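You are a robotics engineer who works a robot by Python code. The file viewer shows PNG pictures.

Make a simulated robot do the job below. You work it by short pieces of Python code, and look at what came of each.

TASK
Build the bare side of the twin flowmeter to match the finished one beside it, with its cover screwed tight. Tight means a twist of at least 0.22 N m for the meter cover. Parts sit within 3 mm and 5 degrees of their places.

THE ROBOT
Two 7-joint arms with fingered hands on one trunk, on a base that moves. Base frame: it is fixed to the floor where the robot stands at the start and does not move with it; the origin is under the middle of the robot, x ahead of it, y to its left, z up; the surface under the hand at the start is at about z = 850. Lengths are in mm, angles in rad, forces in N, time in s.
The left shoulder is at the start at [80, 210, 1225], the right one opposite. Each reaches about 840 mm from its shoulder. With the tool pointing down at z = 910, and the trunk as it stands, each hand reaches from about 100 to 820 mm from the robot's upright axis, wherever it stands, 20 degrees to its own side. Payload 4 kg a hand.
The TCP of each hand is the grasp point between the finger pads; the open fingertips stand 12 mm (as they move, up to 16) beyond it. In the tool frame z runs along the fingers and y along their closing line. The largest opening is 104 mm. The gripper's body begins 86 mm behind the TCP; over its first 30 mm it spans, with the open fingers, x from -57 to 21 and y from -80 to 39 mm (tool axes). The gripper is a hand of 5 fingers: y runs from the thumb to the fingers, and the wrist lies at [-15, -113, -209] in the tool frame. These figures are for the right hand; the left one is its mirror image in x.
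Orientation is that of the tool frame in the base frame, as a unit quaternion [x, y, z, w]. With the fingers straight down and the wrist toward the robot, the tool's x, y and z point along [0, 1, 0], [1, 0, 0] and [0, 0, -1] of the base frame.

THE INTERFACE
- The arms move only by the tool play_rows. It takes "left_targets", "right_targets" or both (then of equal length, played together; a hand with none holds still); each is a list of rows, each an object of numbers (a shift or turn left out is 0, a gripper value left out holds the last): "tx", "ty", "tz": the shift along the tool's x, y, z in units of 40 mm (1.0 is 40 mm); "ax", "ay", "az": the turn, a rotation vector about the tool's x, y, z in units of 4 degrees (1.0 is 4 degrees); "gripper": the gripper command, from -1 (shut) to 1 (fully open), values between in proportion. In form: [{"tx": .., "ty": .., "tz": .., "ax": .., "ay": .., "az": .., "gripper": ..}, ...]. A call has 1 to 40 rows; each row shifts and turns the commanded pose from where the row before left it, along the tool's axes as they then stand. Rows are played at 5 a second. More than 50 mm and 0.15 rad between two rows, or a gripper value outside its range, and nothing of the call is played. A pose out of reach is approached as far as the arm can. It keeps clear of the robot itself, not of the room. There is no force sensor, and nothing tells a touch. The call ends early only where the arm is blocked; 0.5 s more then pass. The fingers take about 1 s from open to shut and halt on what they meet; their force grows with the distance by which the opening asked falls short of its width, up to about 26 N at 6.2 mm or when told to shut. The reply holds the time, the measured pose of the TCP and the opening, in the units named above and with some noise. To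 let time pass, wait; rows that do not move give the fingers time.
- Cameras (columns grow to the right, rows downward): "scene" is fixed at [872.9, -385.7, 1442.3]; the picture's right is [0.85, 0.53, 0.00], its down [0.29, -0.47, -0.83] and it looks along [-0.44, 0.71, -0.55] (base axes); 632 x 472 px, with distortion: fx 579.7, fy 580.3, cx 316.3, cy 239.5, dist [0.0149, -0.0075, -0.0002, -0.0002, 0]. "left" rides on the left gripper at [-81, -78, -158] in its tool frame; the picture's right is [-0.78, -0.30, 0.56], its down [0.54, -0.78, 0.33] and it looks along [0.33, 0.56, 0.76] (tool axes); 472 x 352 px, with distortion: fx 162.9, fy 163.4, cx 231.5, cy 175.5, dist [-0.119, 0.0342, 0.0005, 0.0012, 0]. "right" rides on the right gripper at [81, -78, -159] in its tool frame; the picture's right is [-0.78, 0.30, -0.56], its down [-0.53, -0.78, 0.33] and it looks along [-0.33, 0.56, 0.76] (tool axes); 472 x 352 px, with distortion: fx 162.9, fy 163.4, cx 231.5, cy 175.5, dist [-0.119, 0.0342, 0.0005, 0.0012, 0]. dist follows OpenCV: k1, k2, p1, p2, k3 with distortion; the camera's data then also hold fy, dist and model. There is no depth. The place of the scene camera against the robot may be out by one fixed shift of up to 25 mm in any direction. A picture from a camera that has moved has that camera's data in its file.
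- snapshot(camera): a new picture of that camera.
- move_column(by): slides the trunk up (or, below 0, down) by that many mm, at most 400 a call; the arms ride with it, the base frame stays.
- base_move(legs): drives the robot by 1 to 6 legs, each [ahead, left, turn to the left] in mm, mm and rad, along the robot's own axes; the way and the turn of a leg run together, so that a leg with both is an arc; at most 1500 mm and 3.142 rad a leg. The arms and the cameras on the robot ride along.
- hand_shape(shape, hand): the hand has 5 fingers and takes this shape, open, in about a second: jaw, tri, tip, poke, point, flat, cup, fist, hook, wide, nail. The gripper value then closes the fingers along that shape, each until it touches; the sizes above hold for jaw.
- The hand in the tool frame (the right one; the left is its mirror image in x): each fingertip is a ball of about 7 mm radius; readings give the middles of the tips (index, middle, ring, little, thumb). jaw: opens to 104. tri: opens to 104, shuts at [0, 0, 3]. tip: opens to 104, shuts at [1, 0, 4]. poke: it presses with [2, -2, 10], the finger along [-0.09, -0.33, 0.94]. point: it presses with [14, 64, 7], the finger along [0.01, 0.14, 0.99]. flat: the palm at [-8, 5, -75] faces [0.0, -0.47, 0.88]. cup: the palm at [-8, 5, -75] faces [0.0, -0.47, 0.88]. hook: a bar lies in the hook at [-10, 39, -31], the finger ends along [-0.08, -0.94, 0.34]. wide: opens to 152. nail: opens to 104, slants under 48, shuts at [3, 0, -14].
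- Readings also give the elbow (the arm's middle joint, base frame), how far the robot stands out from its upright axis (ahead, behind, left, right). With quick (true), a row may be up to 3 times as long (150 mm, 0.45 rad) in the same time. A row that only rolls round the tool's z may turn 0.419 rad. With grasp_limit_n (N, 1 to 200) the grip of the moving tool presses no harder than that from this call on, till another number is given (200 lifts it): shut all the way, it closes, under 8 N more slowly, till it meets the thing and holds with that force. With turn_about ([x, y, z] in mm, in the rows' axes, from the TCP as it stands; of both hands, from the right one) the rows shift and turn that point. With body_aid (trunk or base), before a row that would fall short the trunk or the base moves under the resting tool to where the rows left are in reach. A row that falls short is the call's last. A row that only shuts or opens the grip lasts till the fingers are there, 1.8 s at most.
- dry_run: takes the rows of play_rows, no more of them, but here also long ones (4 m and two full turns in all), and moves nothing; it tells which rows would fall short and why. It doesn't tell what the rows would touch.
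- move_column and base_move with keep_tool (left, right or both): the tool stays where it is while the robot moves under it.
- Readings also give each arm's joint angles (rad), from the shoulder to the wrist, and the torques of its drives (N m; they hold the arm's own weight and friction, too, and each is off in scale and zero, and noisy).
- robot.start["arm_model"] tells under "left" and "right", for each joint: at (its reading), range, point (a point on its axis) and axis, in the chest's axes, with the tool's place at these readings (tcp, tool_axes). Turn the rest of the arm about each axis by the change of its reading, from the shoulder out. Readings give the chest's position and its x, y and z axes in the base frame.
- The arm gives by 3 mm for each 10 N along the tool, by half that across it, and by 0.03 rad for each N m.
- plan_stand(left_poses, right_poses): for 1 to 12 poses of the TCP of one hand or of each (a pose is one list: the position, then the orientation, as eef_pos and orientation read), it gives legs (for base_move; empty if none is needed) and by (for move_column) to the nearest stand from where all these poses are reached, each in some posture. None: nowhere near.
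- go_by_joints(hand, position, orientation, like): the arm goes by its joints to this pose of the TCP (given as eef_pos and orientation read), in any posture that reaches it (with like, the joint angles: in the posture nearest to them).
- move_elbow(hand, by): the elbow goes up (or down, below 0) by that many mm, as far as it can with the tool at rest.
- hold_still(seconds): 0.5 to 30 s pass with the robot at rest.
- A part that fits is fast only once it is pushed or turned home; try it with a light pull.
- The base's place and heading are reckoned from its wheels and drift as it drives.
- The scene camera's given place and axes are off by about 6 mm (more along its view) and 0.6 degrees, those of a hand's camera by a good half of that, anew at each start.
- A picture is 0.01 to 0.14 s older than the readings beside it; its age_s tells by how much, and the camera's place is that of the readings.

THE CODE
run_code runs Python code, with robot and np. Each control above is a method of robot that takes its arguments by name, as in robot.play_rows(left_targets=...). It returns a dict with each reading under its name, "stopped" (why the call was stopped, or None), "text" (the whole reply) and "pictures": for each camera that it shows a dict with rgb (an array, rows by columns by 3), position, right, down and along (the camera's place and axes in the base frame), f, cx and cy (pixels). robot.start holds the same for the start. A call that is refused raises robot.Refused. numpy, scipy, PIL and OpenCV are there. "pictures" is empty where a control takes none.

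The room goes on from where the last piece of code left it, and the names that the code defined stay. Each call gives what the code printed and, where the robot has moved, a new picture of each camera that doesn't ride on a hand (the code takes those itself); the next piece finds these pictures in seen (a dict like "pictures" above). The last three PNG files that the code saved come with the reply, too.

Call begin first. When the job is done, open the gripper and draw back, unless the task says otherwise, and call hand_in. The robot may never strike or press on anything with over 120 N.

Request:
begin()

```text
The code runs in /workdir/runs/start0.
t: 0.0
left_eef_pos: [486.7, 336.9, 1165.9]
left_orientation: [0.707, 0.707, 0.0, 0.0]
left_width: 103.8
left_shape: jaw
left_fingertips: [[-6.0, 57.7, 2.7], [10.8, 58.5, 4.3], [27.7, 60.4, 0.0], [43.2, 56.7, -18.0], [0.1, -59.9, 1.3]]
left_joint angles: [0.871, 1.244, -0.503, 1.737, 0.902, -2.014, 0.239]
left_joint torques: [0.06, 12.36, 2.41, 1.18, -0.14, 0.89, -0.08]
left_elbow: [255.5, 427.9, 1111.9]
right_eef_pos: [486.4, -83.4, 1182.1]
right_orientation: [0.707, 0.707, -0.002, 0.0]
right_width: 103.8
right_shape: jaw
right_fingertips: [[5.9, 58.4, 3.1], [-10.8, 59.4, 4.0], [-28.8, 58.7, -0.7], [-42.7, 57.3, -18.9], [0.5, -58.8, 1.8]]
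right_joint angles: [-0.852, 1.325, 0.567, 1.758, -0.972, -2.014, -0.374]
right_joint torques: [0.6, 12.37, -2.75, 0.48, 0.18, 0.88, 0.05]
right_elbow: [265.4, 13.8, 1137.4]
trunk travel left (down, up): [-600.0, 240.0]
robot x, y, heading: [-0.5, 1.5, 0.002]
stands out: [563.0, 270.0, 502.0, 299.0]
chest position: [2.9, 2.3, 1225.2]
chest axes: [[1.0, 0.0, -0.0026], [0.0, 1.0, -0.0014], [0.0026, 0.0014, 1.0]]
at 0 s; pictures: scene
```

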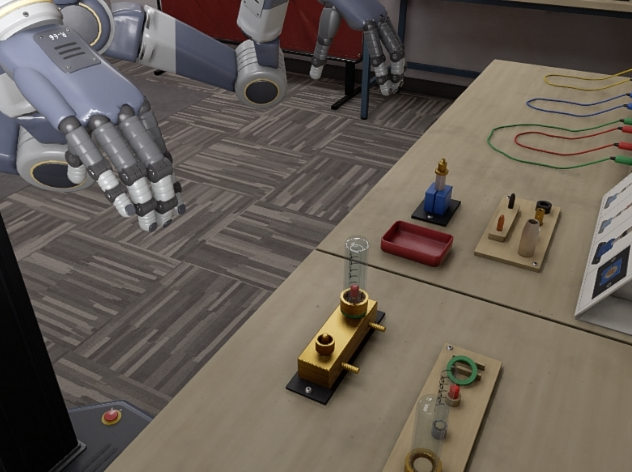

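```python
from PIL import Image
import cv2, json
print(robot.start.keys())
print(robot.start['arm_model'])
def save(p,name,scale=2,crop=None):
    im=Image.fromarray(p['rgb'])
    if crop: im=im.crop(crop)
    im=im.resize((int(im.width*scale),int(im.height*scale)),Image.LANCZOS)
    im.save(name)
s=robot.snapshot(camera='scene'); print(s.keys()); print({k:v for k,v in s['pictures']['scene'].items() if k!='rgb'})
save(s['pictures']['scene'],'a.png',4,(270,220,520,472))
l=robot.snapshot(camera='left');save(l['pictures']['left'],'l.png')
r=robot.snapshot(camera='right');save(r['pictures']['right'],'r.png')
print({k:v for k,v in r['pictures']['right'].items() if k!='rgb'})
```

```text
dict_keys(['stopped', 'text', 't', 'left_eef_pos', 'left_orientation', 'left_width', 'left_shape', 'left_fingertips', 'left_joint angles', 'left_joint torques', 'left_elbow', 'right_eef_pos', 'right_orientation', 'right_width', 'right_shape', 'right_fingertips', 'right_joint angles', 'right_joint torques', 'right_elbow', 'trunk travel left (down, up)', 'robot x, y, heading', 'stands out', 'chest position', 'chest axes', 'pictures', 'arm_model'])
{'left': {'at': [0.87162, 1.24477, -0.503, 1.73748, 0.90216, -2.01481, 0.23928], 'range': [[-1.8675, 1.8675], [-1.15192, 2.16421], [-2.56563, 2.56563], [0.03491, 2.56563], [-2.86234, 2.86234], [-2.00713, 2.00713], [-3.00197, 3.00197]], 'point': [[76.6, 208.1, 70.6], [76.8, 208.2, 0.6], [131.7, 273.5, -28.0], [249.0, 427.8, -111.3], [277.2, 393.2, -24.0], [366.7, 349.2, 153.9], [409.1, 349.3, 98.2]], 'axis': [[-0.0026, -0.0014, 1.0], [0.7654, -0.6435, 0.0011], [-0.6105, -0.7256, 0.3176], [0.5725, -0.6813, -0.4562], [-0.4385, 0.2157, -0.8725], [-0.1887, -0.9712, -0.1452], [-0.6051, -0.0014, 0.7962]], 'slides': [False, False, False, False, False, False,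 False], 'tcp': [481.0, 334.5, -54.8], 'tool_axes': [[0.0001, 1.0, 0.0019], [1.0, -0.0001, 0.0041], [0.0041, 0.0019, -1.0]]}, 'right': {'at': [-0.85207, 1.32436, 0.56653, 1.75737, -0.9718, -2.01463, -0.37385], 'range': [[-1.8675, 1.8675], [-1.15192, 2.16421], [-2.56563, 2.56563], [0.03491, 2.56563], [-2.86234, 2.86234], [-2.00713, 2.00713], [-3.00197, 3.00197]], 'point': [[76.6, -211.9, 70.0], [76.8, -211.8, 0.0], [134.3, -146.0, -21.7], [257.8, 11.3, -88.8], [282.6, -34.1, -5.5], [366.1, -101.8, 167.9], [408.5, -101.7, 112.2]], 'axis': [[0.0026, 0.0014, -1.0], [0.7526, -0.6585, 0.001], [0.6392, 0.7302, -0.2413], [0.5501, -0.6534, -0.52], [0.4096, -0.3316, 0.8499], [-0.2908, -0.9305, -0.2229], [0.6051, 0.0016, -0.7962]], 'slides': [False, False, False, False, False, False, False], 'tcp': [480.4, -86.4, -40.8], 'tool_axes': [[0.0, 1.0, 0.002], [1.0, 0.0, 0.0041], [0.0041, 0.002, -1.0]]}}
dict_keys(['stopped', 'text', 'taken', 'pictures'])
{'position': array([ 872.9, -385.7, 1442.3]), 'right': array([0.8488, 0.5287, 0.    ]), 'down': array([ 0.292 , -0.4688, -0.8337]), 'along': array([-0.4407,  0.7076, -0.5523]), 'f': 579.7, 'cx': 316.3, 'cy': 239.5, 'fy': 580.3, 'dist': array([ 0.0149, -0.0075, -0.0002, -0.0002,  0.    ]), 'model': 'radial', 'age_s': 0.03}
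{'position': array([ 408.2,   -1.5, 1339.9]), 'right': array([ 0.298 , -0.7749,  0.5574]), 'down': array([-0.7771, -0.536 , -0.3297]), 'along': array([ 0.5543, -0.335 , -0.762 ]), 'f': 162.9, 'cx': 231.5, 'cy': 175.5, 'fy': 163.4, 'dist': array([-0.119 ,  0.0342,  0.0005,  0.0012,  0.    ]), 'model': 'radial', 'age_s': 0.032}
at 0 s; pictures: a.png, l.png, r.png
```

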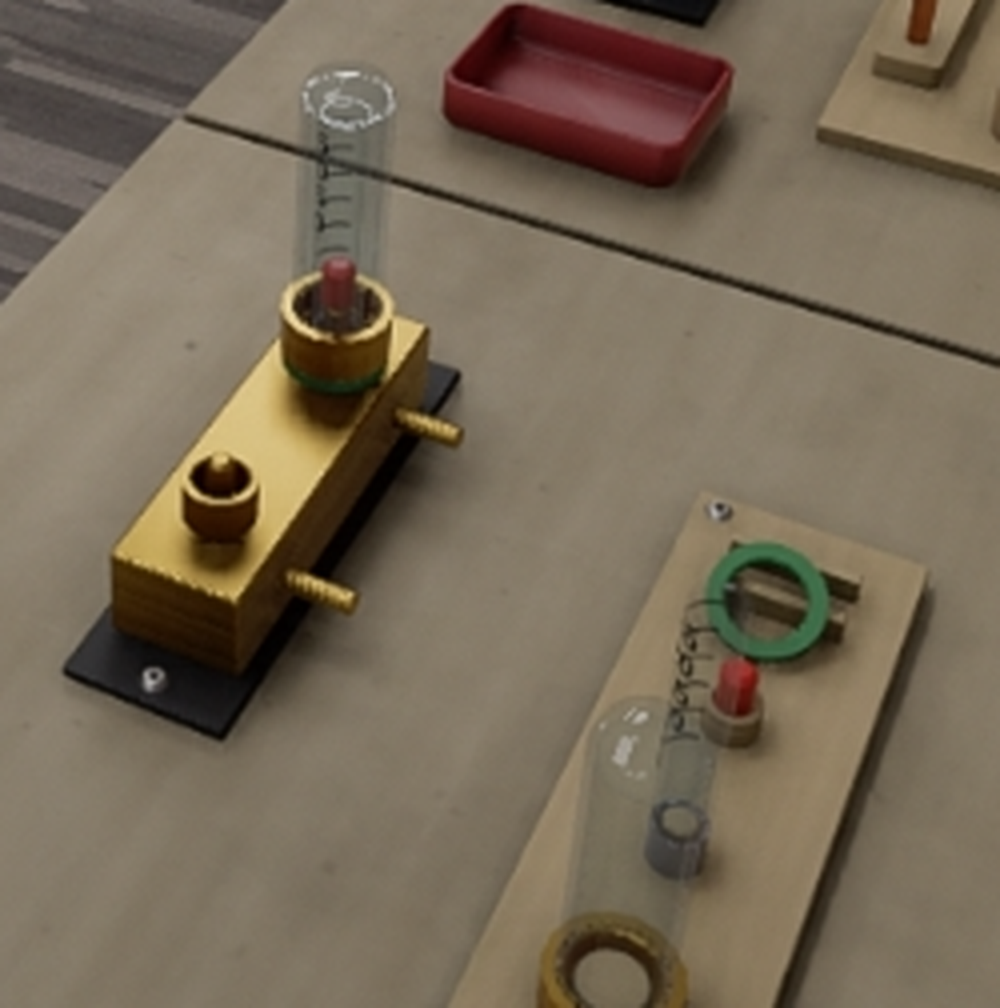

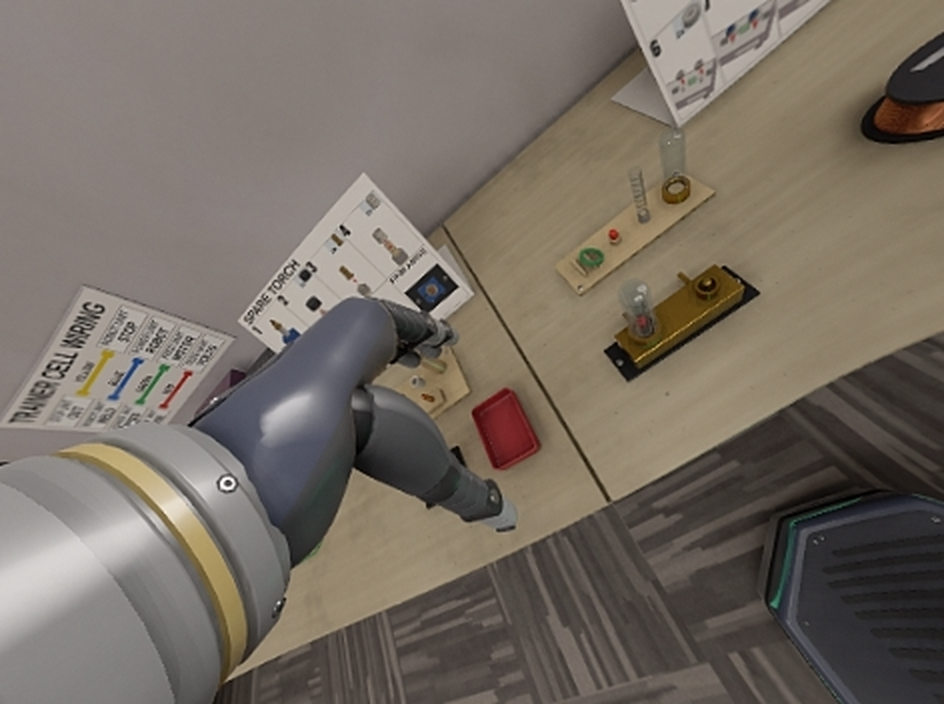

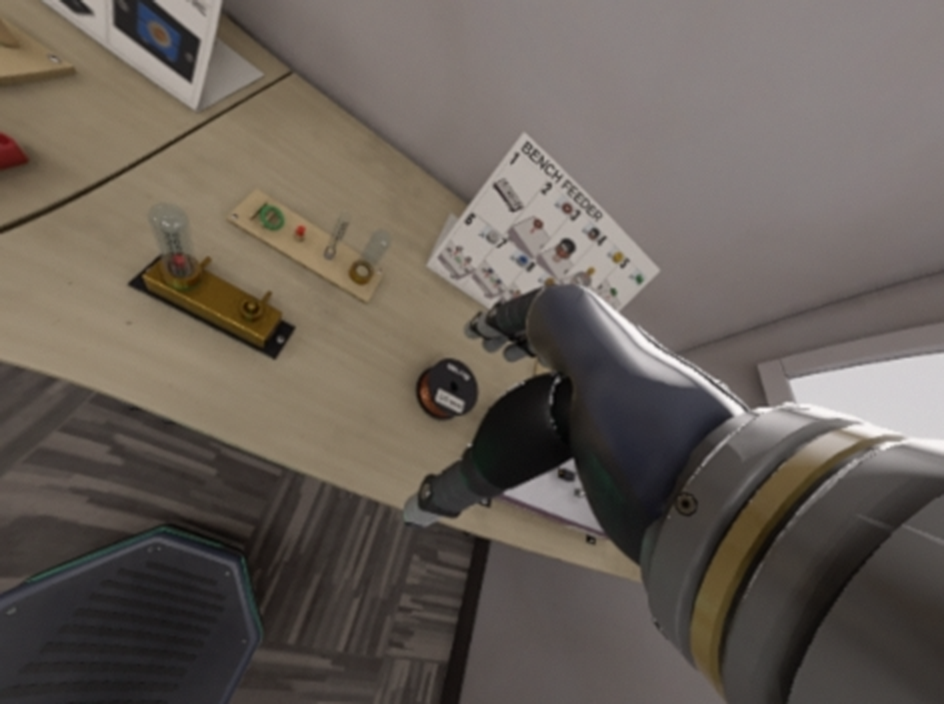

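```python
from scipy.spatial.transform import Rotation as Rot
from scipy.optimize import least_squares
np.set_printoptions(precision=2,suppress=True,linewidth=160)
def KD(p):
    return np.array([[p['f'],0,p['cx']],[0,p.get('fy',p['f']),p['cy']],[0,0,1.]]),np.array(p.get('dist',np.zeros(5)),float)
def CR(p): return np.array([p['right'],p['down'],p['along']],float).T
def ray(p,uv):
    K,D=KD(p)
    n=cv2.undistortPointsIter(np.array([[uv]],float),K,D,None,None,(cv2.TERM_CRITERIA_COUNT|cv2.TERM_CRITERIA_EPS,100,1e-9))[0,0]
    d=CR(p)@np.array([n[0],n[1],1.]); return np.array(p['position'],float),d/np.linalg.norm(d)
def onz(p,uv,z):
    o,d=ray(p,uv); return o+d*(z-o[2])/d[2]
def proj(p,X):
    X=np.atleast_2d(np.array(X,float)); K,D=KD(p)
    c=(X-p['position'])@CR(p)
    return cv2.projectPoints(c,np.zeros(3),np.zeros(3),K,D)[0][:,0]
def tri(obs):
    A=np.zeros((3,3));b=np.zeros(3)
    for p,uv in obs:
        o,d=ray(p,uv);M=np.eye(3)-np.outer(d,d);A+=M;b+=M@o
    X=np.linalg.solve(A,b)
    return X,[np.round(proj(p,X)[0]-uv,1).tolist() for p,uv in obs]
S0=s['pictures']['scene'];L0=l['pictures']['left'];R0=r['pictures']['right']
def sc(u,v): return (270+(u+.5)/4-.5,220+(v+.5)/4-.5)
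def h2(u,v): return ((u+.5)/2-.5,(v+.5)/2-.5)
for n,a,b,c in [('boss',(220,480),(707,284),(251,308)),('ring',(767,601),(591,258),(269,217)),('floattop',(738,668),(614,234),(301,230)),('screw',(153,678),(748,291),(281,338)),('nut',(613,965),(677,186),(362,270)),('bscrew',(719,510),(580,287),(236,215)),('covertop',(348,98),(635,291),(167,216))]:
    print(n,tri([(S0,sc(*a)),(L0,h2(*b)),(R0,h2(*c))]), tri([(L0,h2(*b)),(R0,h2(*c))]))
```

```text
boss (array([586.26, 105.51, 907.86]), [[4.0, -0.8], [1.8, 0.0], [-0.2, 0.7]]) (array([590.02, 107.15, 904.29]), [[0.1, 0.1], [0.1, -0.1]])
ring (array([747.84, 187.01, 869.44]), [[1.9, -1.3], [0.3, 0.1], [0.2, 0.7]]) (array([747.77, 187.91, 871.44]), [[-0.0, -0.1], [-0.0, 0.1]])
floattop (array([752.92, 138.21, 882.56]), [[0.9, 0.4], [0.4, -0.6], [-0.8, 0.1]]) (array([758.3 , 138.41, 876.25]), [[-0.2, -0.3], [-0.2, 0.3]])
screw (array([583.98,  59.68, 855.07]), [[1.0, -0.9], [-2.5, -3.0], [-1.7, 3.4]]) (array([582.53,  61.11, 860.29]), [[-2.4, -3.3], [-2.3, 2.9]])
nut (array([761.67,  23.48, 877.48]), [[2.3, -0.9], [0.4, -0.1], [-0.0, 0.5]]) (array([762.94,  24.35, 877.51]), [[-0.1, -0.1], [-0.1, 0.1]])
bscrew (array([718.1 , 225.3 , 863.43]), [[2.5, -0.7], [0.7, -0.5], [-0.8, 0.6]]) (array([723.78, 227.6 , 857.59]), [[-0.2, -0.3], [-0.2, 0.4]])
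covertop (array([ 579.36,  194.47, 1007.24]), [[2.5, -0.9], [1.1, -0.1], [-0.4, 0.9]]) (array([ 581.59,  196.  , 1005.96]), [[-0.1, -0.2], [-0.1, 0.2]])
at 0 s; pictures: none, as the robot has not moved
```

```python
print(onz(S0,(315,250),850),onz(S0,(105,470),850),onz(S0,(495,61),850))
for uv in [(165,527),(250,545),(262,635),(225,700),(20,585)]: print('base',onz(R0,h2(*uv),150),onz(R0,h2(*uv),250))
print('spool',onz(R0,h2(450,385),900),'card',onz(R0,h2(428,266),850),onz(L0,h2(678,125),850))
AM=robot.start['arm_model']
def fk(hand,q,chest=None):
    m=AM[hand];T=np.eye(4);pts=[]
    for i in range(7):
        a=np.array(m['axis'][i]);a=a/np.linalg.norm(a);p=np.array(m['point'][i])
        pts.append(T[:3,:3]@p+T[:3,3])
        Ri=Rot.from_rotvec(a*(q[i]-m['at'][i])).as_matrix();Ti=np.eye(4);Ti[:3,:3]=Ri;Ti[:3,3]=p-Ri@p
        T=T@Ti
    P=T[:3,:3]@np.array(m['tcp'])+T[:3,3];R=T[:3,:3]@np.array(m['tool_axes']).T
    return P,R,np.array(pts)
def ik(hand,P,R,q0=None,margin=0.05):
    m=AM[hand];rg=np.array(m['range']);lo=rg[:,0]+margin;hi=rg[:,1]-margin
    q0=np.clip(np.array(m['at'] if q0 is None else q0),lo+1e-3,hi-1e-3)
    def f(q):
        p,r,_=fk(hand,q);return np.r_[(p-P),200*Rot.from_matrix(r@R.T).as_rotvec(),0.3*(q-q0)]
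    o=least_squares(f,q0,bounds=(lo,hi),max_nfev=60);return o.x,np.linalg.norm(o.fun[:6])
RD=np.array([[0,1,0],[1,0,0],[0,0,-1.]]).T
def Rz(d): return Rot.from_euler('z',d,degrees=True).as_matrix()
def Ry(d): return Rot.from_euler('y',d,degrees=True).as_matrix()
def Rx(d): return Rot.from_euler('x',d,degrees=True).as_matrix()
import time
t0=time.time()
for P in [(500,-150,-235),(500,-150,-335),(500,0,-235),(588,106,-235),(670,-150,-345)]:
    out=[]
    for sg in (1,-1):
        q=None;last=None
        for yaw in range(0,200,15):
            q,e=ik('right',np.array(P,float),Rz(sg*yaw)@RD,q)
            if e>1.5: break
            last=sg*yaw
        out.append(last)
    print(P,out)
print(time.time()-t0)
```

```text
[416.38 342.88 850.  ] [ 447.73 -164.12  850.  ] [ 335.08 1639.67  850.  ]
base [241.63 104.89 150.  ] [255.63  95.95 250.  ]
base [ 269.89 -111.    150.  ] [ 281.51 -101.8   250.  ]
base [  83.2  -259.38  150.  ] [ 110.51 -237.71  250.  ]
base [ -42.92 -250.96  150.  ] [  -5. -230.  250.]
base [ 96.56 252.85 150.  ] [122.75 231.47 250.  ]
spool [ 656.44 -193.71  900.  ] card [891.86 -73.33 850.  ] [894.56 -73.14 850.  ]
(500, -150, -235) [150, -180]
(500, -150, -335) [195, -180]
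(500, 0, -235) [180, -135]
(588, 106, -235) [105, -45]
(670, -150, -345) [75, -75]
10.36197280883789
at 0 s; pictures: none, as the robot has not moved
```

```python
ST={}
CMD={}
def upd(o):
    global ST
    if 'right_eef_pos' in o: ST=o
    return o
def pose(h,o=None):
    o=o or ST
    return np.array(o[h+'_eef_pos'],float),Rot.from_quat(o[h+'_orientation']).as_matrix()
o=upd(robot.base_move(legs=[[90,220,0]]));print(o['text'])
print(robot.snapshot(camera='right')['text'])
```

```text
t: 2.3
left_eef_pos: [575.3, 561.1, 1165.5]
left_orientation: [0.706, 0.708, -0.002, 0.0]
left_width: 103.8
left_shape: jaw
left_fingertips: [[-6.0, 57.7, 2.7], [10.8, 58.5, 4.3], [27.7, 60.4, 0.0], [43.2, 56.7, -18.0], [0.1, -59.9, 1.3]]
left_joint angles: [0.873, 1.244, -0.503, 1.735, 0.902, -2.016, 0.239]
left_joint torques: [-0.52, 12.96, 2.44, 1.64, -0.06, 0.81, -0.04]
left_elbow: [340.3, 648.7, 1115.2]
right_eef_pos: [577.9, 140.2, 1181.6]
right_orientation: [0.705, 0.709, -0.002, 0.0]
right_width: 103.8
right_shape: jaw
right_fingertips: [[5.9, 58.4, 3.1], [-10.8, 59.4, 4.0], [-28.8, 58.7, -0.7], [-42.7, 57.3, -18.9], [0.5, -58.8, 1.8]]
right_joint angles: [-0.853, 1.325, 0.565, 1.754, -0.972, -2.014, -0.372]
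right_joint torques: [1.24, 12.38, -2.55, 0.62, 0.16, 0.75, 0.01]
right_elbow: [351.7, 230.6, 1134.7]
trunk travel left (down, up): [-600.0, 240.0]
robot x, y, heading: [87.2, 217.4, 0.007]
stands out: [564.0, 270.0, 503.0, 298.0]
chest position: [94.0, 221.2, 1225.5]
chest axes: [[1.0, 0.0044, -0.003], [-0.0044, 1.0, -0.0025], [0.003, 0.0026, 1.0]]
taken
at 2 s; pictures: scene
```

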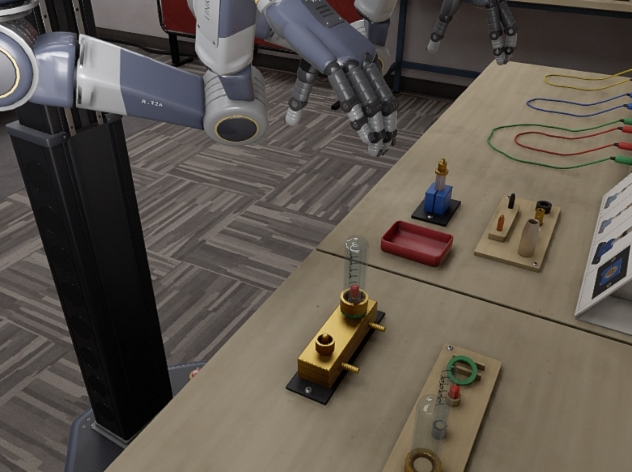

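```python
def mkrows(p0,R0_,wps,step=30,rstep=6.5,grip=None,about=None):
    rows=[];p=np.array(p0,float);R=R0_.copy()
    for P,Rt in wps:
        P=np.array(P,float);Rt=R if Rt is None else Rt
        rv=Rot.from_matrix(R.T@Rt).as_rotvec();d=P-p
        n=int(max(1,np.ceil(np.linalg.norm(d)/step-1e-6),np.ceil(np.degrees(np.linalg.norm(rv))/rstep-1e-6)))
        for i in range(n):
            t=R.T@(d/n)/40;a=np.degrees(rv/n)/4
            row=dict(tx=float(t[0]),ty=float(t[1]),tz=float(t[2]),ax=float(a[0]),ay=float(a[1]),az=float(a[2]))
            if grip is not None: row['gripper']=float(grip)
            rows.append(row);R=R@Rot.from_rotvec(rv/n).as_matrix()
        p=P
    return rows
def play(h,rows,**kw):
    for i in range(0,len(rows),40):
        o=upd(robot.play_rows(**{h+'_targets':rows[i:i+40]},**kw))
        if o['stopped']: print('STOPPED',o['stopped']);break
    return o
def rep(h):
    p,R=pose(h);print(h,'t',ST['t'],'pos',p,'eul',Rot.from_matrix(R@RD.T).as_euler('xyz',degrees=True),'w',ST[h+'_width'],'q',ST[h+'_joint angles'],'elb',ST[h+'_elbow'])
def go(h,wps,step=30,rstep=6.5,grip=None,quiet=False,**kw):
    p,R=pose(h);o=play(h,mkrows(p,R,wps,step,rstep,grip),**kw)
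    if not quiet: rep(h)
    return o
def dry(h,wps,step=30,rstep=6.5):
    p,R=pose(h);rows=mkrows(p,R,wps,step,rstep)
    o=robot.dry_run(**{h+'_targets':rows[:40]});print(len(rows),o['text']);return o
def G(w): return float(np.clip(w/104*2-1,-1,1))
def snap(c): return robot.snapshot(camera=c)['pictures'][c]
ps=[];es=[];cs=[]
for i in range(8):
    upd(robot.hold_still(seconds=0.5));p,R=pose('right');ps.append(p);es.append(Rot.from_matrix(R@RD.T).as_euler('xyz',degrees=True));cs.append(snap('right')['position'])
print(np.array(ps),np.array(es),np.array(cs))
RL=Ry(-45)@RD;print(RL)
dry('left',[((600,400,1120),Ry(-30)@RD),((650,310,1050),RL),((650,310,940),RL)])
dry('right',[((600,-20,1150),RD),((600,-20,950),RD)])
```

```text
[[ 577.2  137.8 1182.1]
 [ 577.1  137.5 1182.1]
 [ 577.1  137.6 1182.1]
 [ 577.1  137.6 1182.1]
 [ 577.1  137.6 1182.1]
 [ 577.1  137.6 1182.1]
 [ 577.1  137.6 1182.1]
 [ 577.1  137.6 1182.1]] [[-0.08  0.08  0.16]
 [-0.08  0.08  0.16]
 [-0.08  0.08  0.16]
 [-0.08  0.08  0.16]
 [-0.08  0.08  0.16]
 [-0.08  0.08  0.16]
 [-0.08  0.08  0.16]
 [-0.08  0.08  0.16]] [[ 498.8  219.1 1341.2]
 [ 498.6  218.7 1341.3]
 [ 498.6  218.8 1341.3]
 [ 498.6  218.9 1341.3]
 [ 498.6  218.9 1341.3]
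 [ 498.6  218.9 1341.3]
 [ 498.6  218.9 1341.3]
 [ 498.6  218.9 1341.2]]
[[ 0.    0.71  0.71]
 [ 1.    0.    0.  ]
 [ 0.    0.71 -0.71]]
15 every row is in reach
left fingertips at the last pose, as now bent (base frame): [[692.0, 304.0, 980.0], [693.0, 321.0, 980.0], [691.0, 338.0, 984.0], [675.0, 353.0, 995.0], [608.0, 310.0, 898.0]]
13 every row is in reach
right fingertips at the last pose, as now bent (base frame): [[657.0, -14.0, 947.0], [658.0, -31.0, 946.0], [658.0, -48.0, 950.0], [656.0, -63.0, 969.0], [540.0, -20.0, 948.0]]
at 6 s; pictures: scene
```

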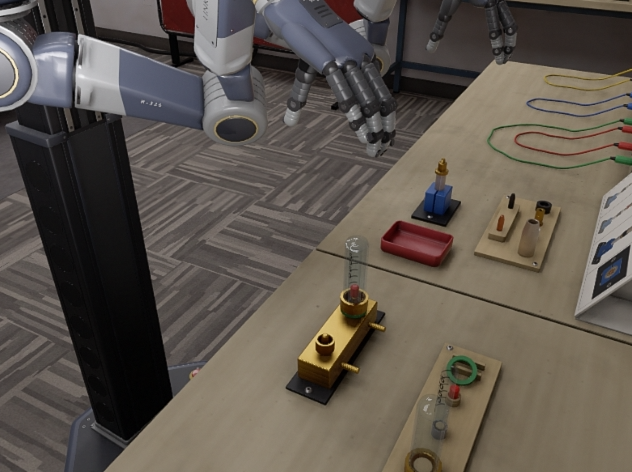

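```python
V={}
go('right',[((600,-20,1150),RD),((600,-20,950),RD)],grip=-0.8)
V['r1']=snap('right');save(V['r1'],'r.png',2)
go('left',[((600,400,1120),Ry(-30)@RD),((650,320,1050),RL),((650,320,990),RL)],grip=-0.8)
V['l1']=snap('left');save(V['l1'],'l.png',2.5)
```

```text
right t 10.1 pos [600.5 -20.4 949. ] eul [-0.08  0.08  0.16] w 10.2 q [-0.815, 1.124, 1.501, 1.874, -0.618, -1.403, -0.997] elb [339.6, 219.6, 1094.4]
left t 13.7 pos [649.3 320.4 991.6] eul [  0.19 -44.97   0.19] w 10.7 q [0.923, 0.433, -1.581, 1.915, -0.675, -0.911, 1.056] elb [227.3, 541.5, 950.2]
at 14 s; pictures: scene, r.png, l.png
```

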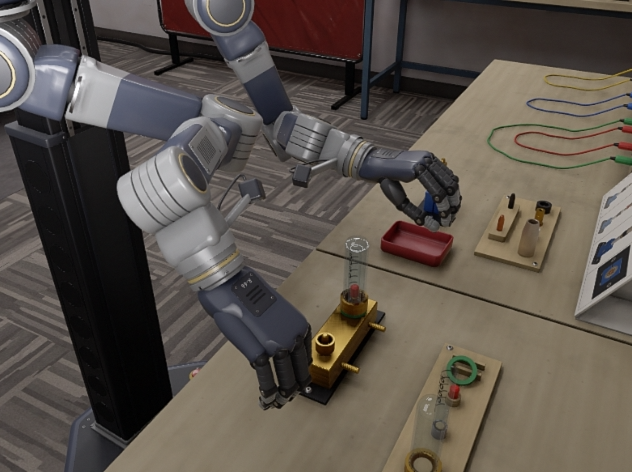

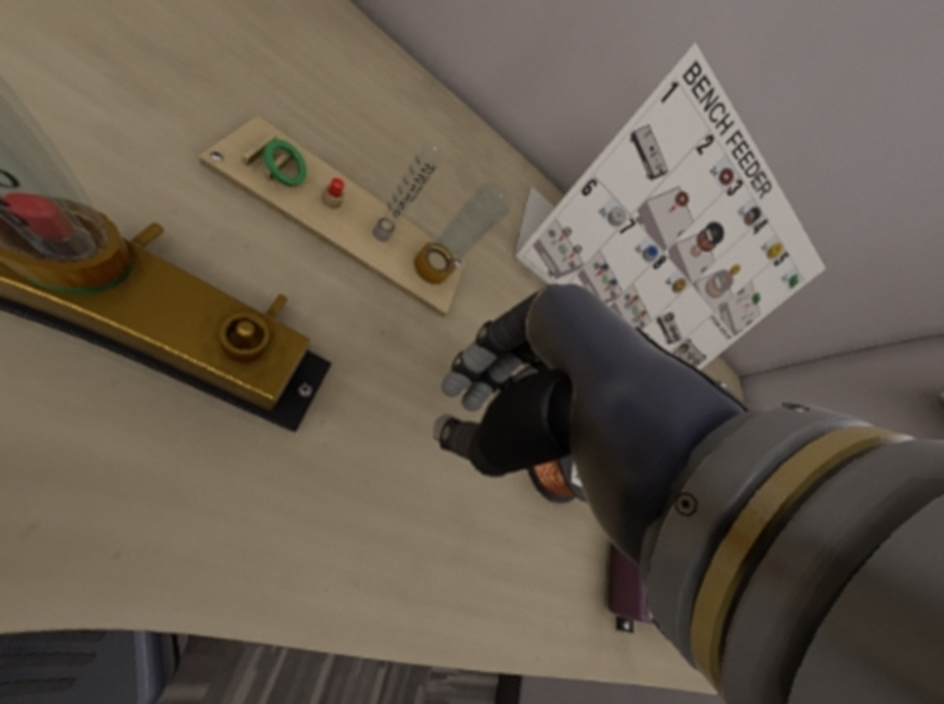

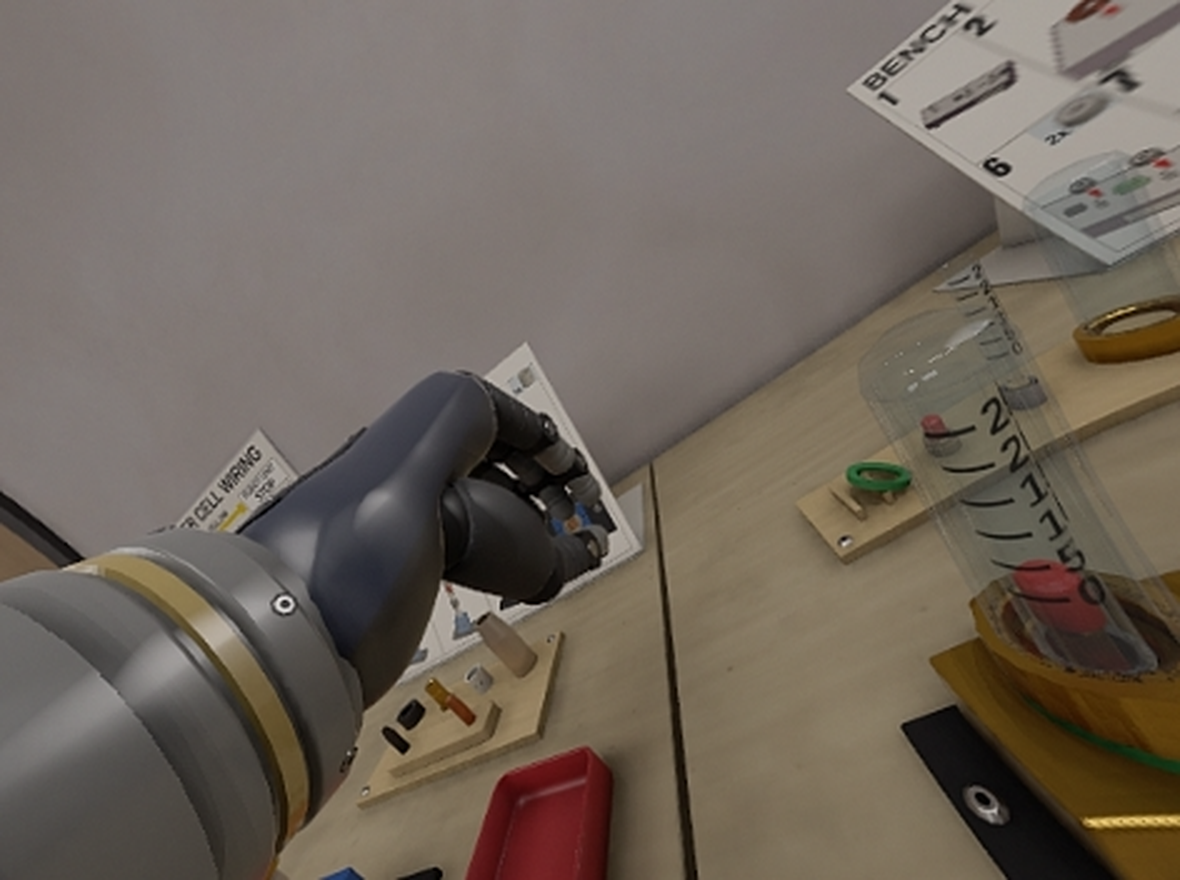

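```python
def look(p,X,span=120,px=700,up=(0,0,1),asp=1.0,gam=1.0):
    o=np.array(p['position'],float);a=np.array(X,float)-o;d=np.linalg.norm(a);a/=d
    r=np.cross(a,up);r/=np.linalg.norm(r);dn=np.cross(a,r)
    f=px*d/span;W=int(px*asp);H=px
    u,v=np.meshgrid(np.arange(W),np.arange(H))
    D=((u-(W-1)/2)/f)[...,None]*r+((v-(H-1)/2)/f)[...,None]*dn+a
    c=D@CR(p);K,k=KD(p);x=c[...,0]/c[...,2];y=c[...,1]/c[...,2];r2=x*x+y*y
    rad=1+k[0]*r2+k[1]*r2*r2+k[4]*r2**3
    xd=x*rad+2*k[2]*x*y+k[3]*(r2+2*x*x);yd=y*rad+k[2]*(r2+2*y*y)+2*k[3]*x*y
    mx=(xd*K[0,0]+K[0,2]).astype(np.float32);my=(yd*K[1,1]+K[1,2]).astype(np.float32);mx[c[...,2]<=0.05]=-100
    im=cv2.remap(np.ascontiguousarray(p['rgb']),mx,my,cv2.INTER_CUBIC)
    if gam!=1: im=(255*(im/255.)**gam).astype(np.uint8)
    return dict(rgb=im,position=o,right=r,down=dn,along=a,f=f,fy=f,cx=(W-1)/2,cy=(H-1)/2,dist=np.zeros(5))
def row(vs,name):
    Image.fromarray(np.hstack([v['rgb'] if isinstance(v,dict) else v for v in vs])).save(name)
RL2=Rz(-15)@Ry(-55)@RD
dry('left',[((660,275,945),RL2)])
print(np.array([660,275,945])+RL2@np.array([-81,-78,-158]),np.array([660,275,945])+RL2@np.array([15,-113,-209]),np.array([660,275,945])+RL2@np.array([-24,0,-60]))
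row([look(V['l1'],(581,195,940),180,gam=.7),look(V['r1'],(588,106,900),80,gam=.7)],'a.png')
```

```text
3 every row is in reach
left fingertips at the last pose, as now bent (base frame): [[667.0, 266.0, 952.0], [672.0, 283.0, 952.0], [673.0, 299.0, 956.0], [669.0, 316.0, 964.0], [654.0, 276.0, 933.0]]
[470.81 241.84 971.73] [435.91 350.57 972.31] [606.31 264.54 979.41]
at 14 s; pictures: scene, a.png
```

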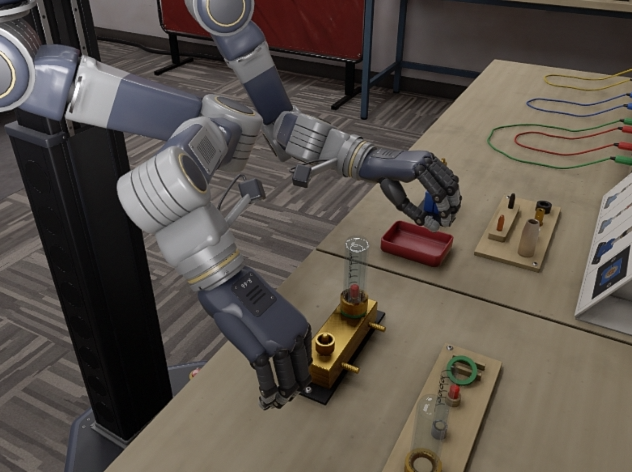

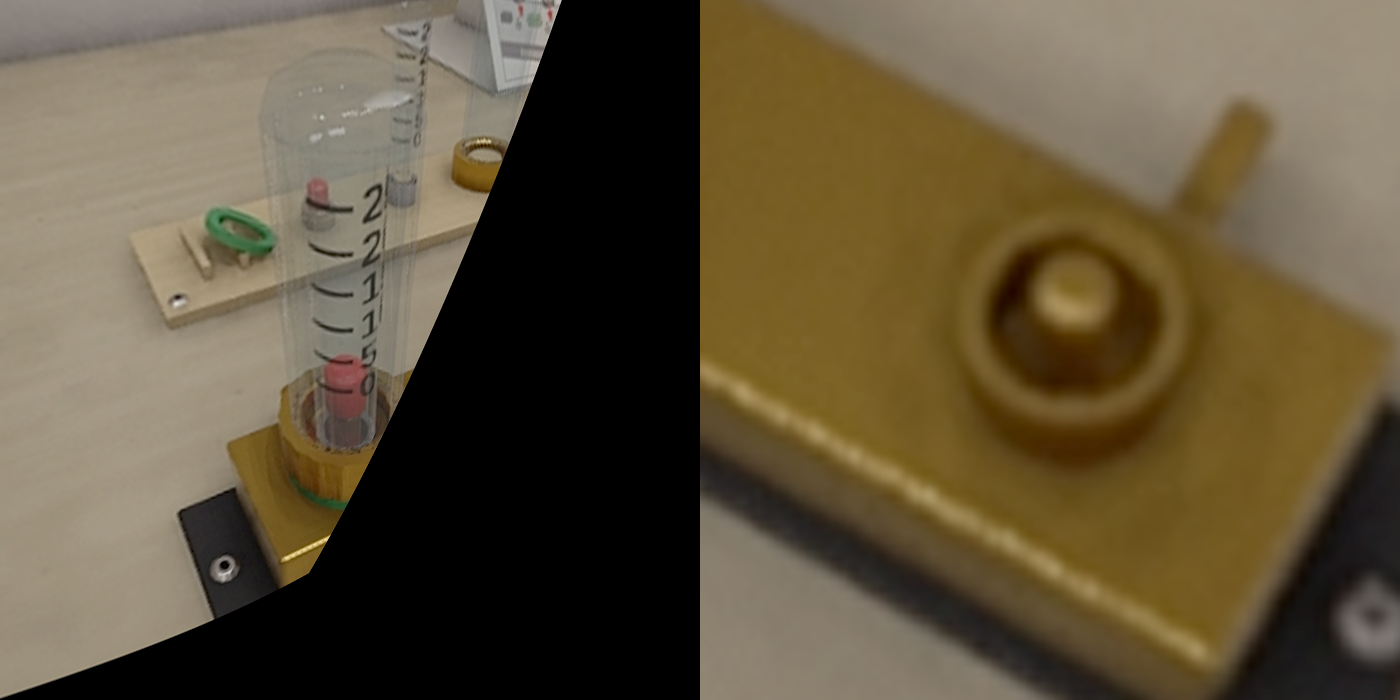

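```python
go('left',[((660,275,945),RL2)])
V['l2']=snap('left');save(V['l2'],'l.png',2.5)
row([look(V['l2'],(581,195,940),170,gam=.7),look(V['l2'],(750,130,900),200,gam=.7)],'a.png')
```

```text
left t 14.7 pos [659.4 276.  944.3] eul [ -0.44 -54.81 -14.87] w 10.7 q [1.189, 0.262, -1.721, 1.67, -1.239, -0.283, 1.487] elb [179.7, 509.1, 935.4]
at 15 s; pictures: scene, l.png, a.png
```

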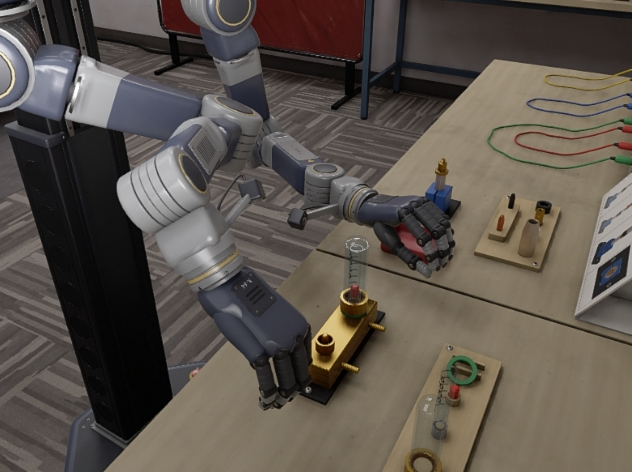

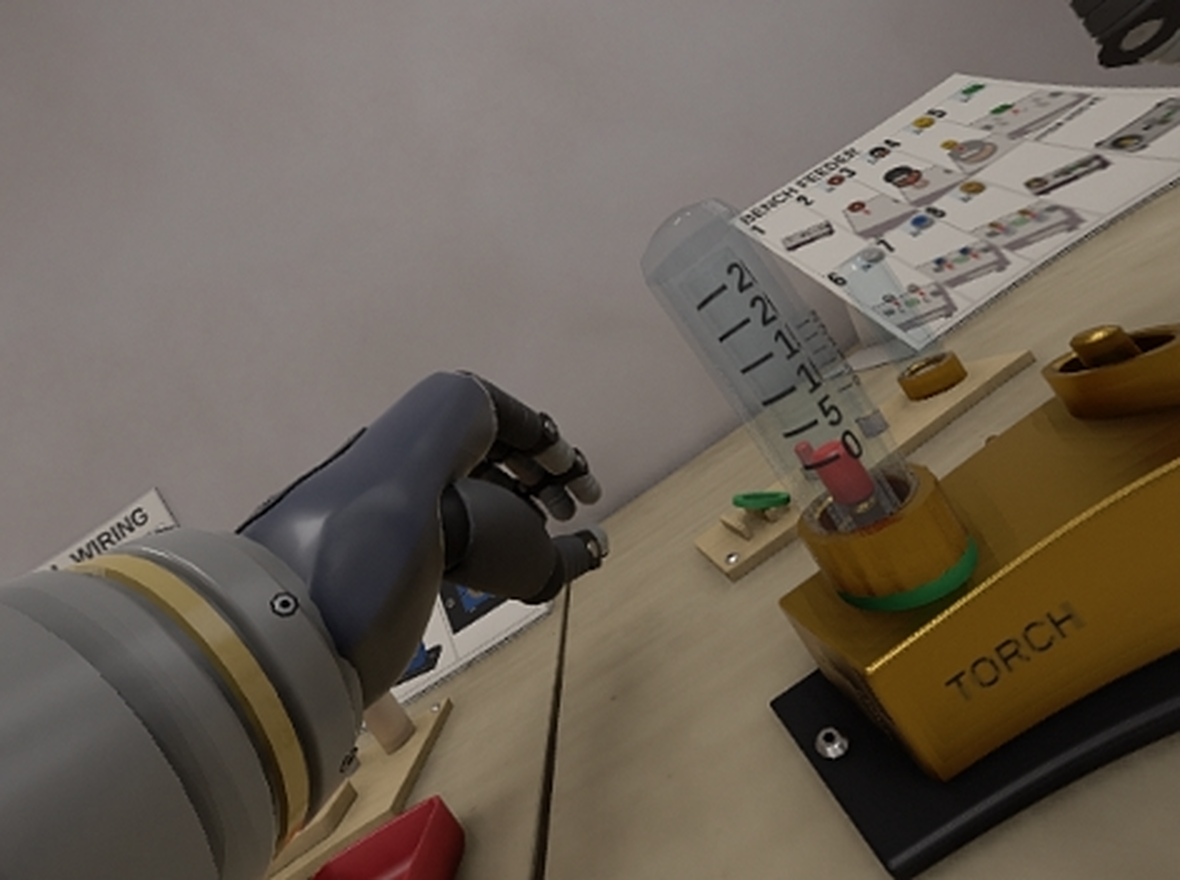

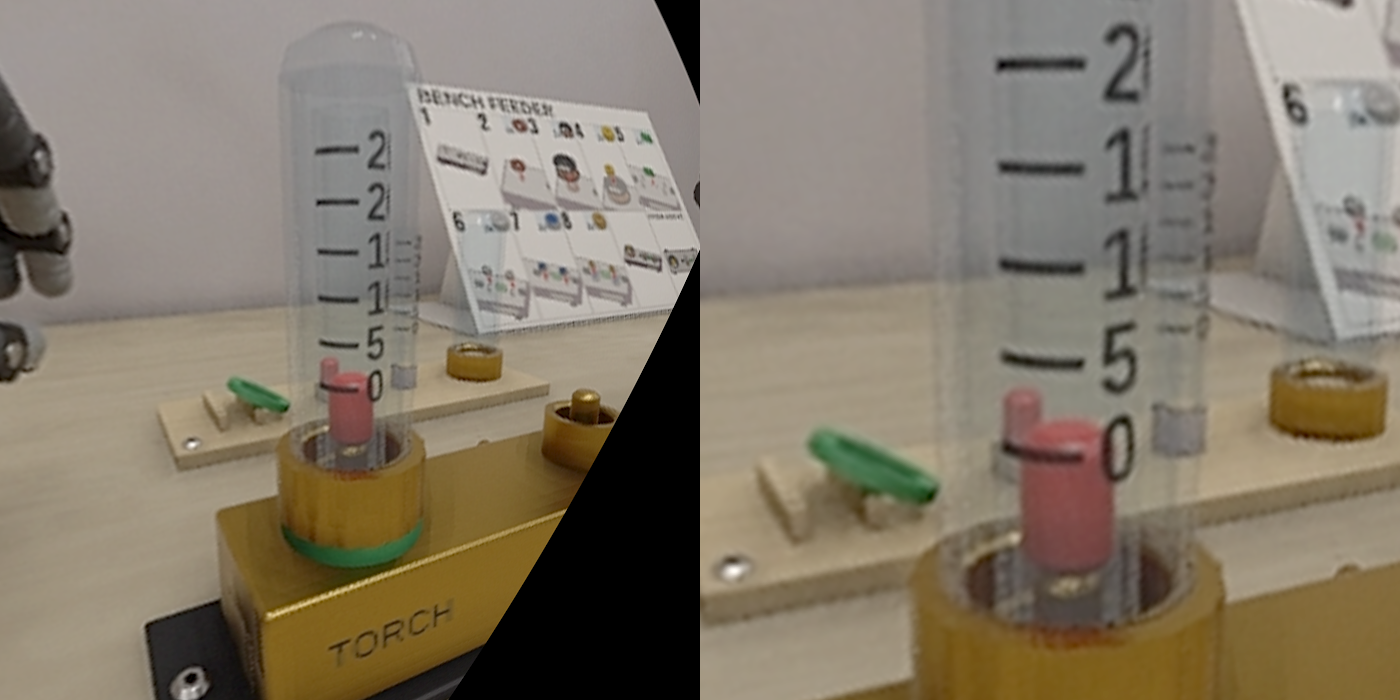

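```python
def ikE(hand,P,R,E,q0,w=0.05):
    m=AM[hand];rg=np.array(m['range']);lo=rg[:,0]+.03;hi=rg[:,1]-.03
    q0=np.clip(np.array(q0,float),lo+1e-3,hi-1e-3)
    def f(q):
        p,r,pts=fk(hand,q);return np.r_[(p-P),200*Rot.from_matrix(r@R.T).as_rotvec(),w*(pts[3]-E)]
    o=least_squares(f,q0,bounds=(lo,hi),max_nfev=60);return o.x,np.linalg.norm(o.fun[:6]),fk(hand,o.x)[2][3]
C=np.array(ST['chest position']);print(C)
for dz in (0,120,220):
  for P in [(588,106,900),(588,106,1100),(755,100,870)]:
    Pc=np.array(P)-C-[0,0,dz]
    for E in [(150,-450,-150),(250,-250,-300)]:
        q,e,el=ikE('right',Pc,RD,np.array(E),[0.6,0.8,-1.0,1.7,0.7,-1.2,0.7],0.01)
        print(dz,P,q,round(e,1),el+C+[0,0,dz])
```

```text
[  93.   218.6 1225.1]
0 (588, 106, 900) [ 0.73  0.96 -1.56  1.82  0.42 -1.39  1.05] 0.0 [ 340.01 -172.15 1053.56]
0 (588, 106, 900) [ 0.44  0.43 -0.88  1.82  0.04 -1.52  0.5 ] 0.0 [267.24 -54.73 947.37]
0 (588, 106, 1100) [ 0.52  1.33 -1.03  1.86  0.83 -1.85  0.97] 0.0 [ 411.76 -151.9  1143.34]
0 (588, 106, 1100) [ 0.4   1.17 -0.85  1.86  0.64 -1.98  0.81] 0.1 [ 413.87 -112.67 1096.36]
0 (755, 100, 870) [ 0.36  1.07 -1.29  1.05  0.58 -1.04  0.74] 0.0 [ 406.76 -102.9  1076.01]
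0 (755, 100, 870) [ 0.03  0.77 -0.37  1.05  0.07 -1.16  0.32] 0.0 [366.57  -5.71 998.08]
120 (588, 106, 900) [ 0.76  0.85 -1.83  1.58  0.23 -1.08  1.19] 0.0 [ 321.74 -164.72 1150.39]
120 (588, 106, 900) [ 0.8   0.41 -1.41  1.58  0.   -1.13  0.7 ] 0.0 [ 238.06  -90.21 1068.79]
120 (588, 106, 1100) [ 0.65  1.07 -1.34  1.89  0.57 -1.6   1.  ] 0.0 [ 366.34 -166.41 1197.5 ]
120 (588, 106, 1100) [ 0.22  0.59 -0.61  1.89  0.08 -1.78  0.45] 0.0 [ 317.76  -37.47 1087.1 ]
120 (755, 100, 870) [ 0.24  0.94 -1.36  0.72  0.53 -0.71  0.78] 0.0 [ 398.91  -69.96 1166.12]
120 (755, 100, 870) [ 0.02  0.73 -0.47  0.72  0.07 -0.79  0.4 ] 0.0 [ 356.37   -5.37 1109.6 ]
220 (588, 106, 900) [ 0.68  0.74 -1.92  1.26  0.08 -0.83  1.35] 0.0 [ 320.59 -137.93 1228.92]
220 (588, 106, 900) [ 0.77  0.48 -1.62  1.26 -0.05 -0.83  0.98] 0.0 [ 256.38 -103.71 1179.19]
220 (588, 106, 1100) [ 0.75  0.94 -1.62  1.79  0.39 -1.34  1.07] 0.0 [ 335.16 -172.47 1269.22]
220 (588, 106, 1100) [ 0.51  0.41 -0.98  1.79  0.03 -1.45  0.53] 0.0 [ 258.45  -61.26 1165.95]
220 (755, 100, 870) [-0.12  0.9  -1.22  0.06  0.77 -0.31  0.55] 3.3 [ 401.79   17.21 1254.09]
220 (755, 100, 870) [-0.14  0.88 -0.48  0.06  0.1  -0.32  0.49] 3.3 [ 390.01   29.71 1241.64]
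at 15 s; pictures: none, as the robot has not moved
```

```python
go('right',[((600,-20,1060),RD),((600,-100,1100),RD)])
q,e,el=ikE('right',np.array([600,-100,1100])-C,RD,np.array([200,-450,-120]),[0.4,1.2,-1.0,1.8,0.7,-1.8,0.8],0.01);print(q,e,el+C)
o=upd(robot.go_by_joints(hand='right',position=[600,-100,1100],orientation=list(Rot.from_matrix(RD).as_quat()),like=[float(x) for x in q]));print(o['stopped']);rep('right')
V['r2']=snap('right');save(V['r2'],'r.png',2)
```

```text
right t 17.2 pos [ 600.7  -98.3 1102.1] eul [-0.    0.16 -0.16] w 10.2 q [-0.447, 1.482, 1.161, 1.777, -0.934, -1.751, -1.11] elb [430.1, 157.2, 1191.6]
[ 1.02  1.21 -0.87  1.77  0.96 -1.7   0.37] 0.0009963565110427822 [ 301.01 -236.1  1105.93]
None
right t 22.0 pos [ 598.9 -100.2 1099.6] eul [ 0.08  0.08 -0.16] w 10.2 q [1.009, 1.176, -0.826, 1.778, 0.937, -1.738, 0.344] elb [303.0, -227.2, 1100.1]
at 22 s; pictures: scene, r.png
```

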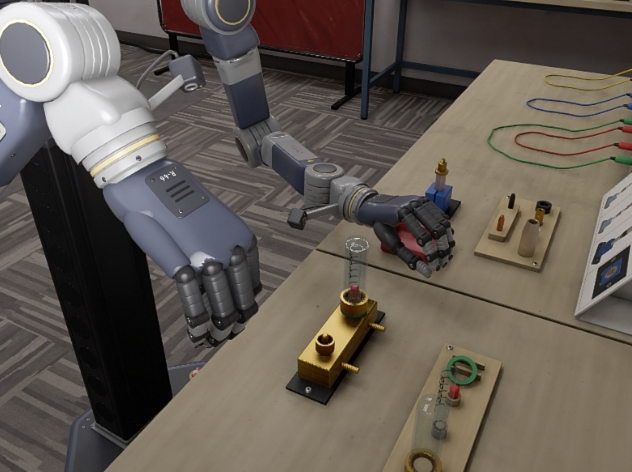

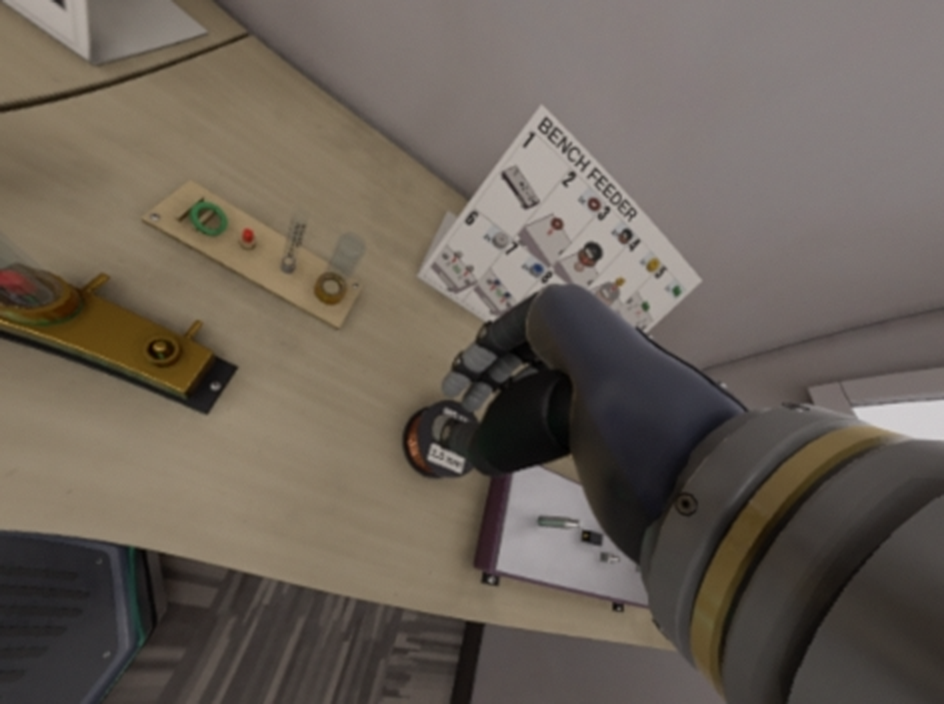

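```python
print(onz(S0,(577,316),850),onz(S0,(476,255),850),onz(S0,(540,271),850),onz(S0,(381,250),850),onz(S0,(440,268),850))
PS={}
def shot(name,c):
    upd(robot.hold_still(seconds=0.5));p=snap(c);p['tcp'],p['R']=pose(c);p['cam']=c;V[name]=p;return p
go('right',[((700,20,1060),RD)]);shot('r3','right')
go('right',[((760,170,1040),RD),((760,190,940),RD)]);shot('r4','right')
go('right',[((770,210,940),Rz(50)@RD)]);shot('r5','right')
row([look(V[k],(750,165,870),130,600,gam=.8) for k in ('r3','r4','r5')],'a.png')
save(V['r4'],'r4.png');save(V['r5'],'r5.png')
```

```text
[853.61 404.48 850.  ] [667.46 480.85 850.  ] [775.83 492.43 850.  ] [517.25 405.71 850.  ] [627.94 410.39 850.  ]
right t 24.3 pos [ 700.4   21.7 1060. ] eul [0.   0.16 0.  ] w 10.2 q [0.6, 1.22, -0.96, 1.484, 0.731, -1.562, 0.546] elb [391.4, -160.2, 1112.5]
right t 28.0 pos [762.3 187.1 941.3] eul [-0.16 -0.32  0.  ] w 10.2 q [0.122, 1.171, -1.112, 1.007, 0.527, -1.236, 0.799] elb [439.9, -41.7, 1101.8]
right t 30.5 pos [766.2 212.3 937.7] eul [ 0.    0.   50.23] w 10.2 q [0.099, 1.215, -0.948, 0.716, 1.145, -1.079, -0.466] elb [444.9, -37.4, 1110.5]
at 31 s; pictures: scene, a.png, r4.png, r5.png
```

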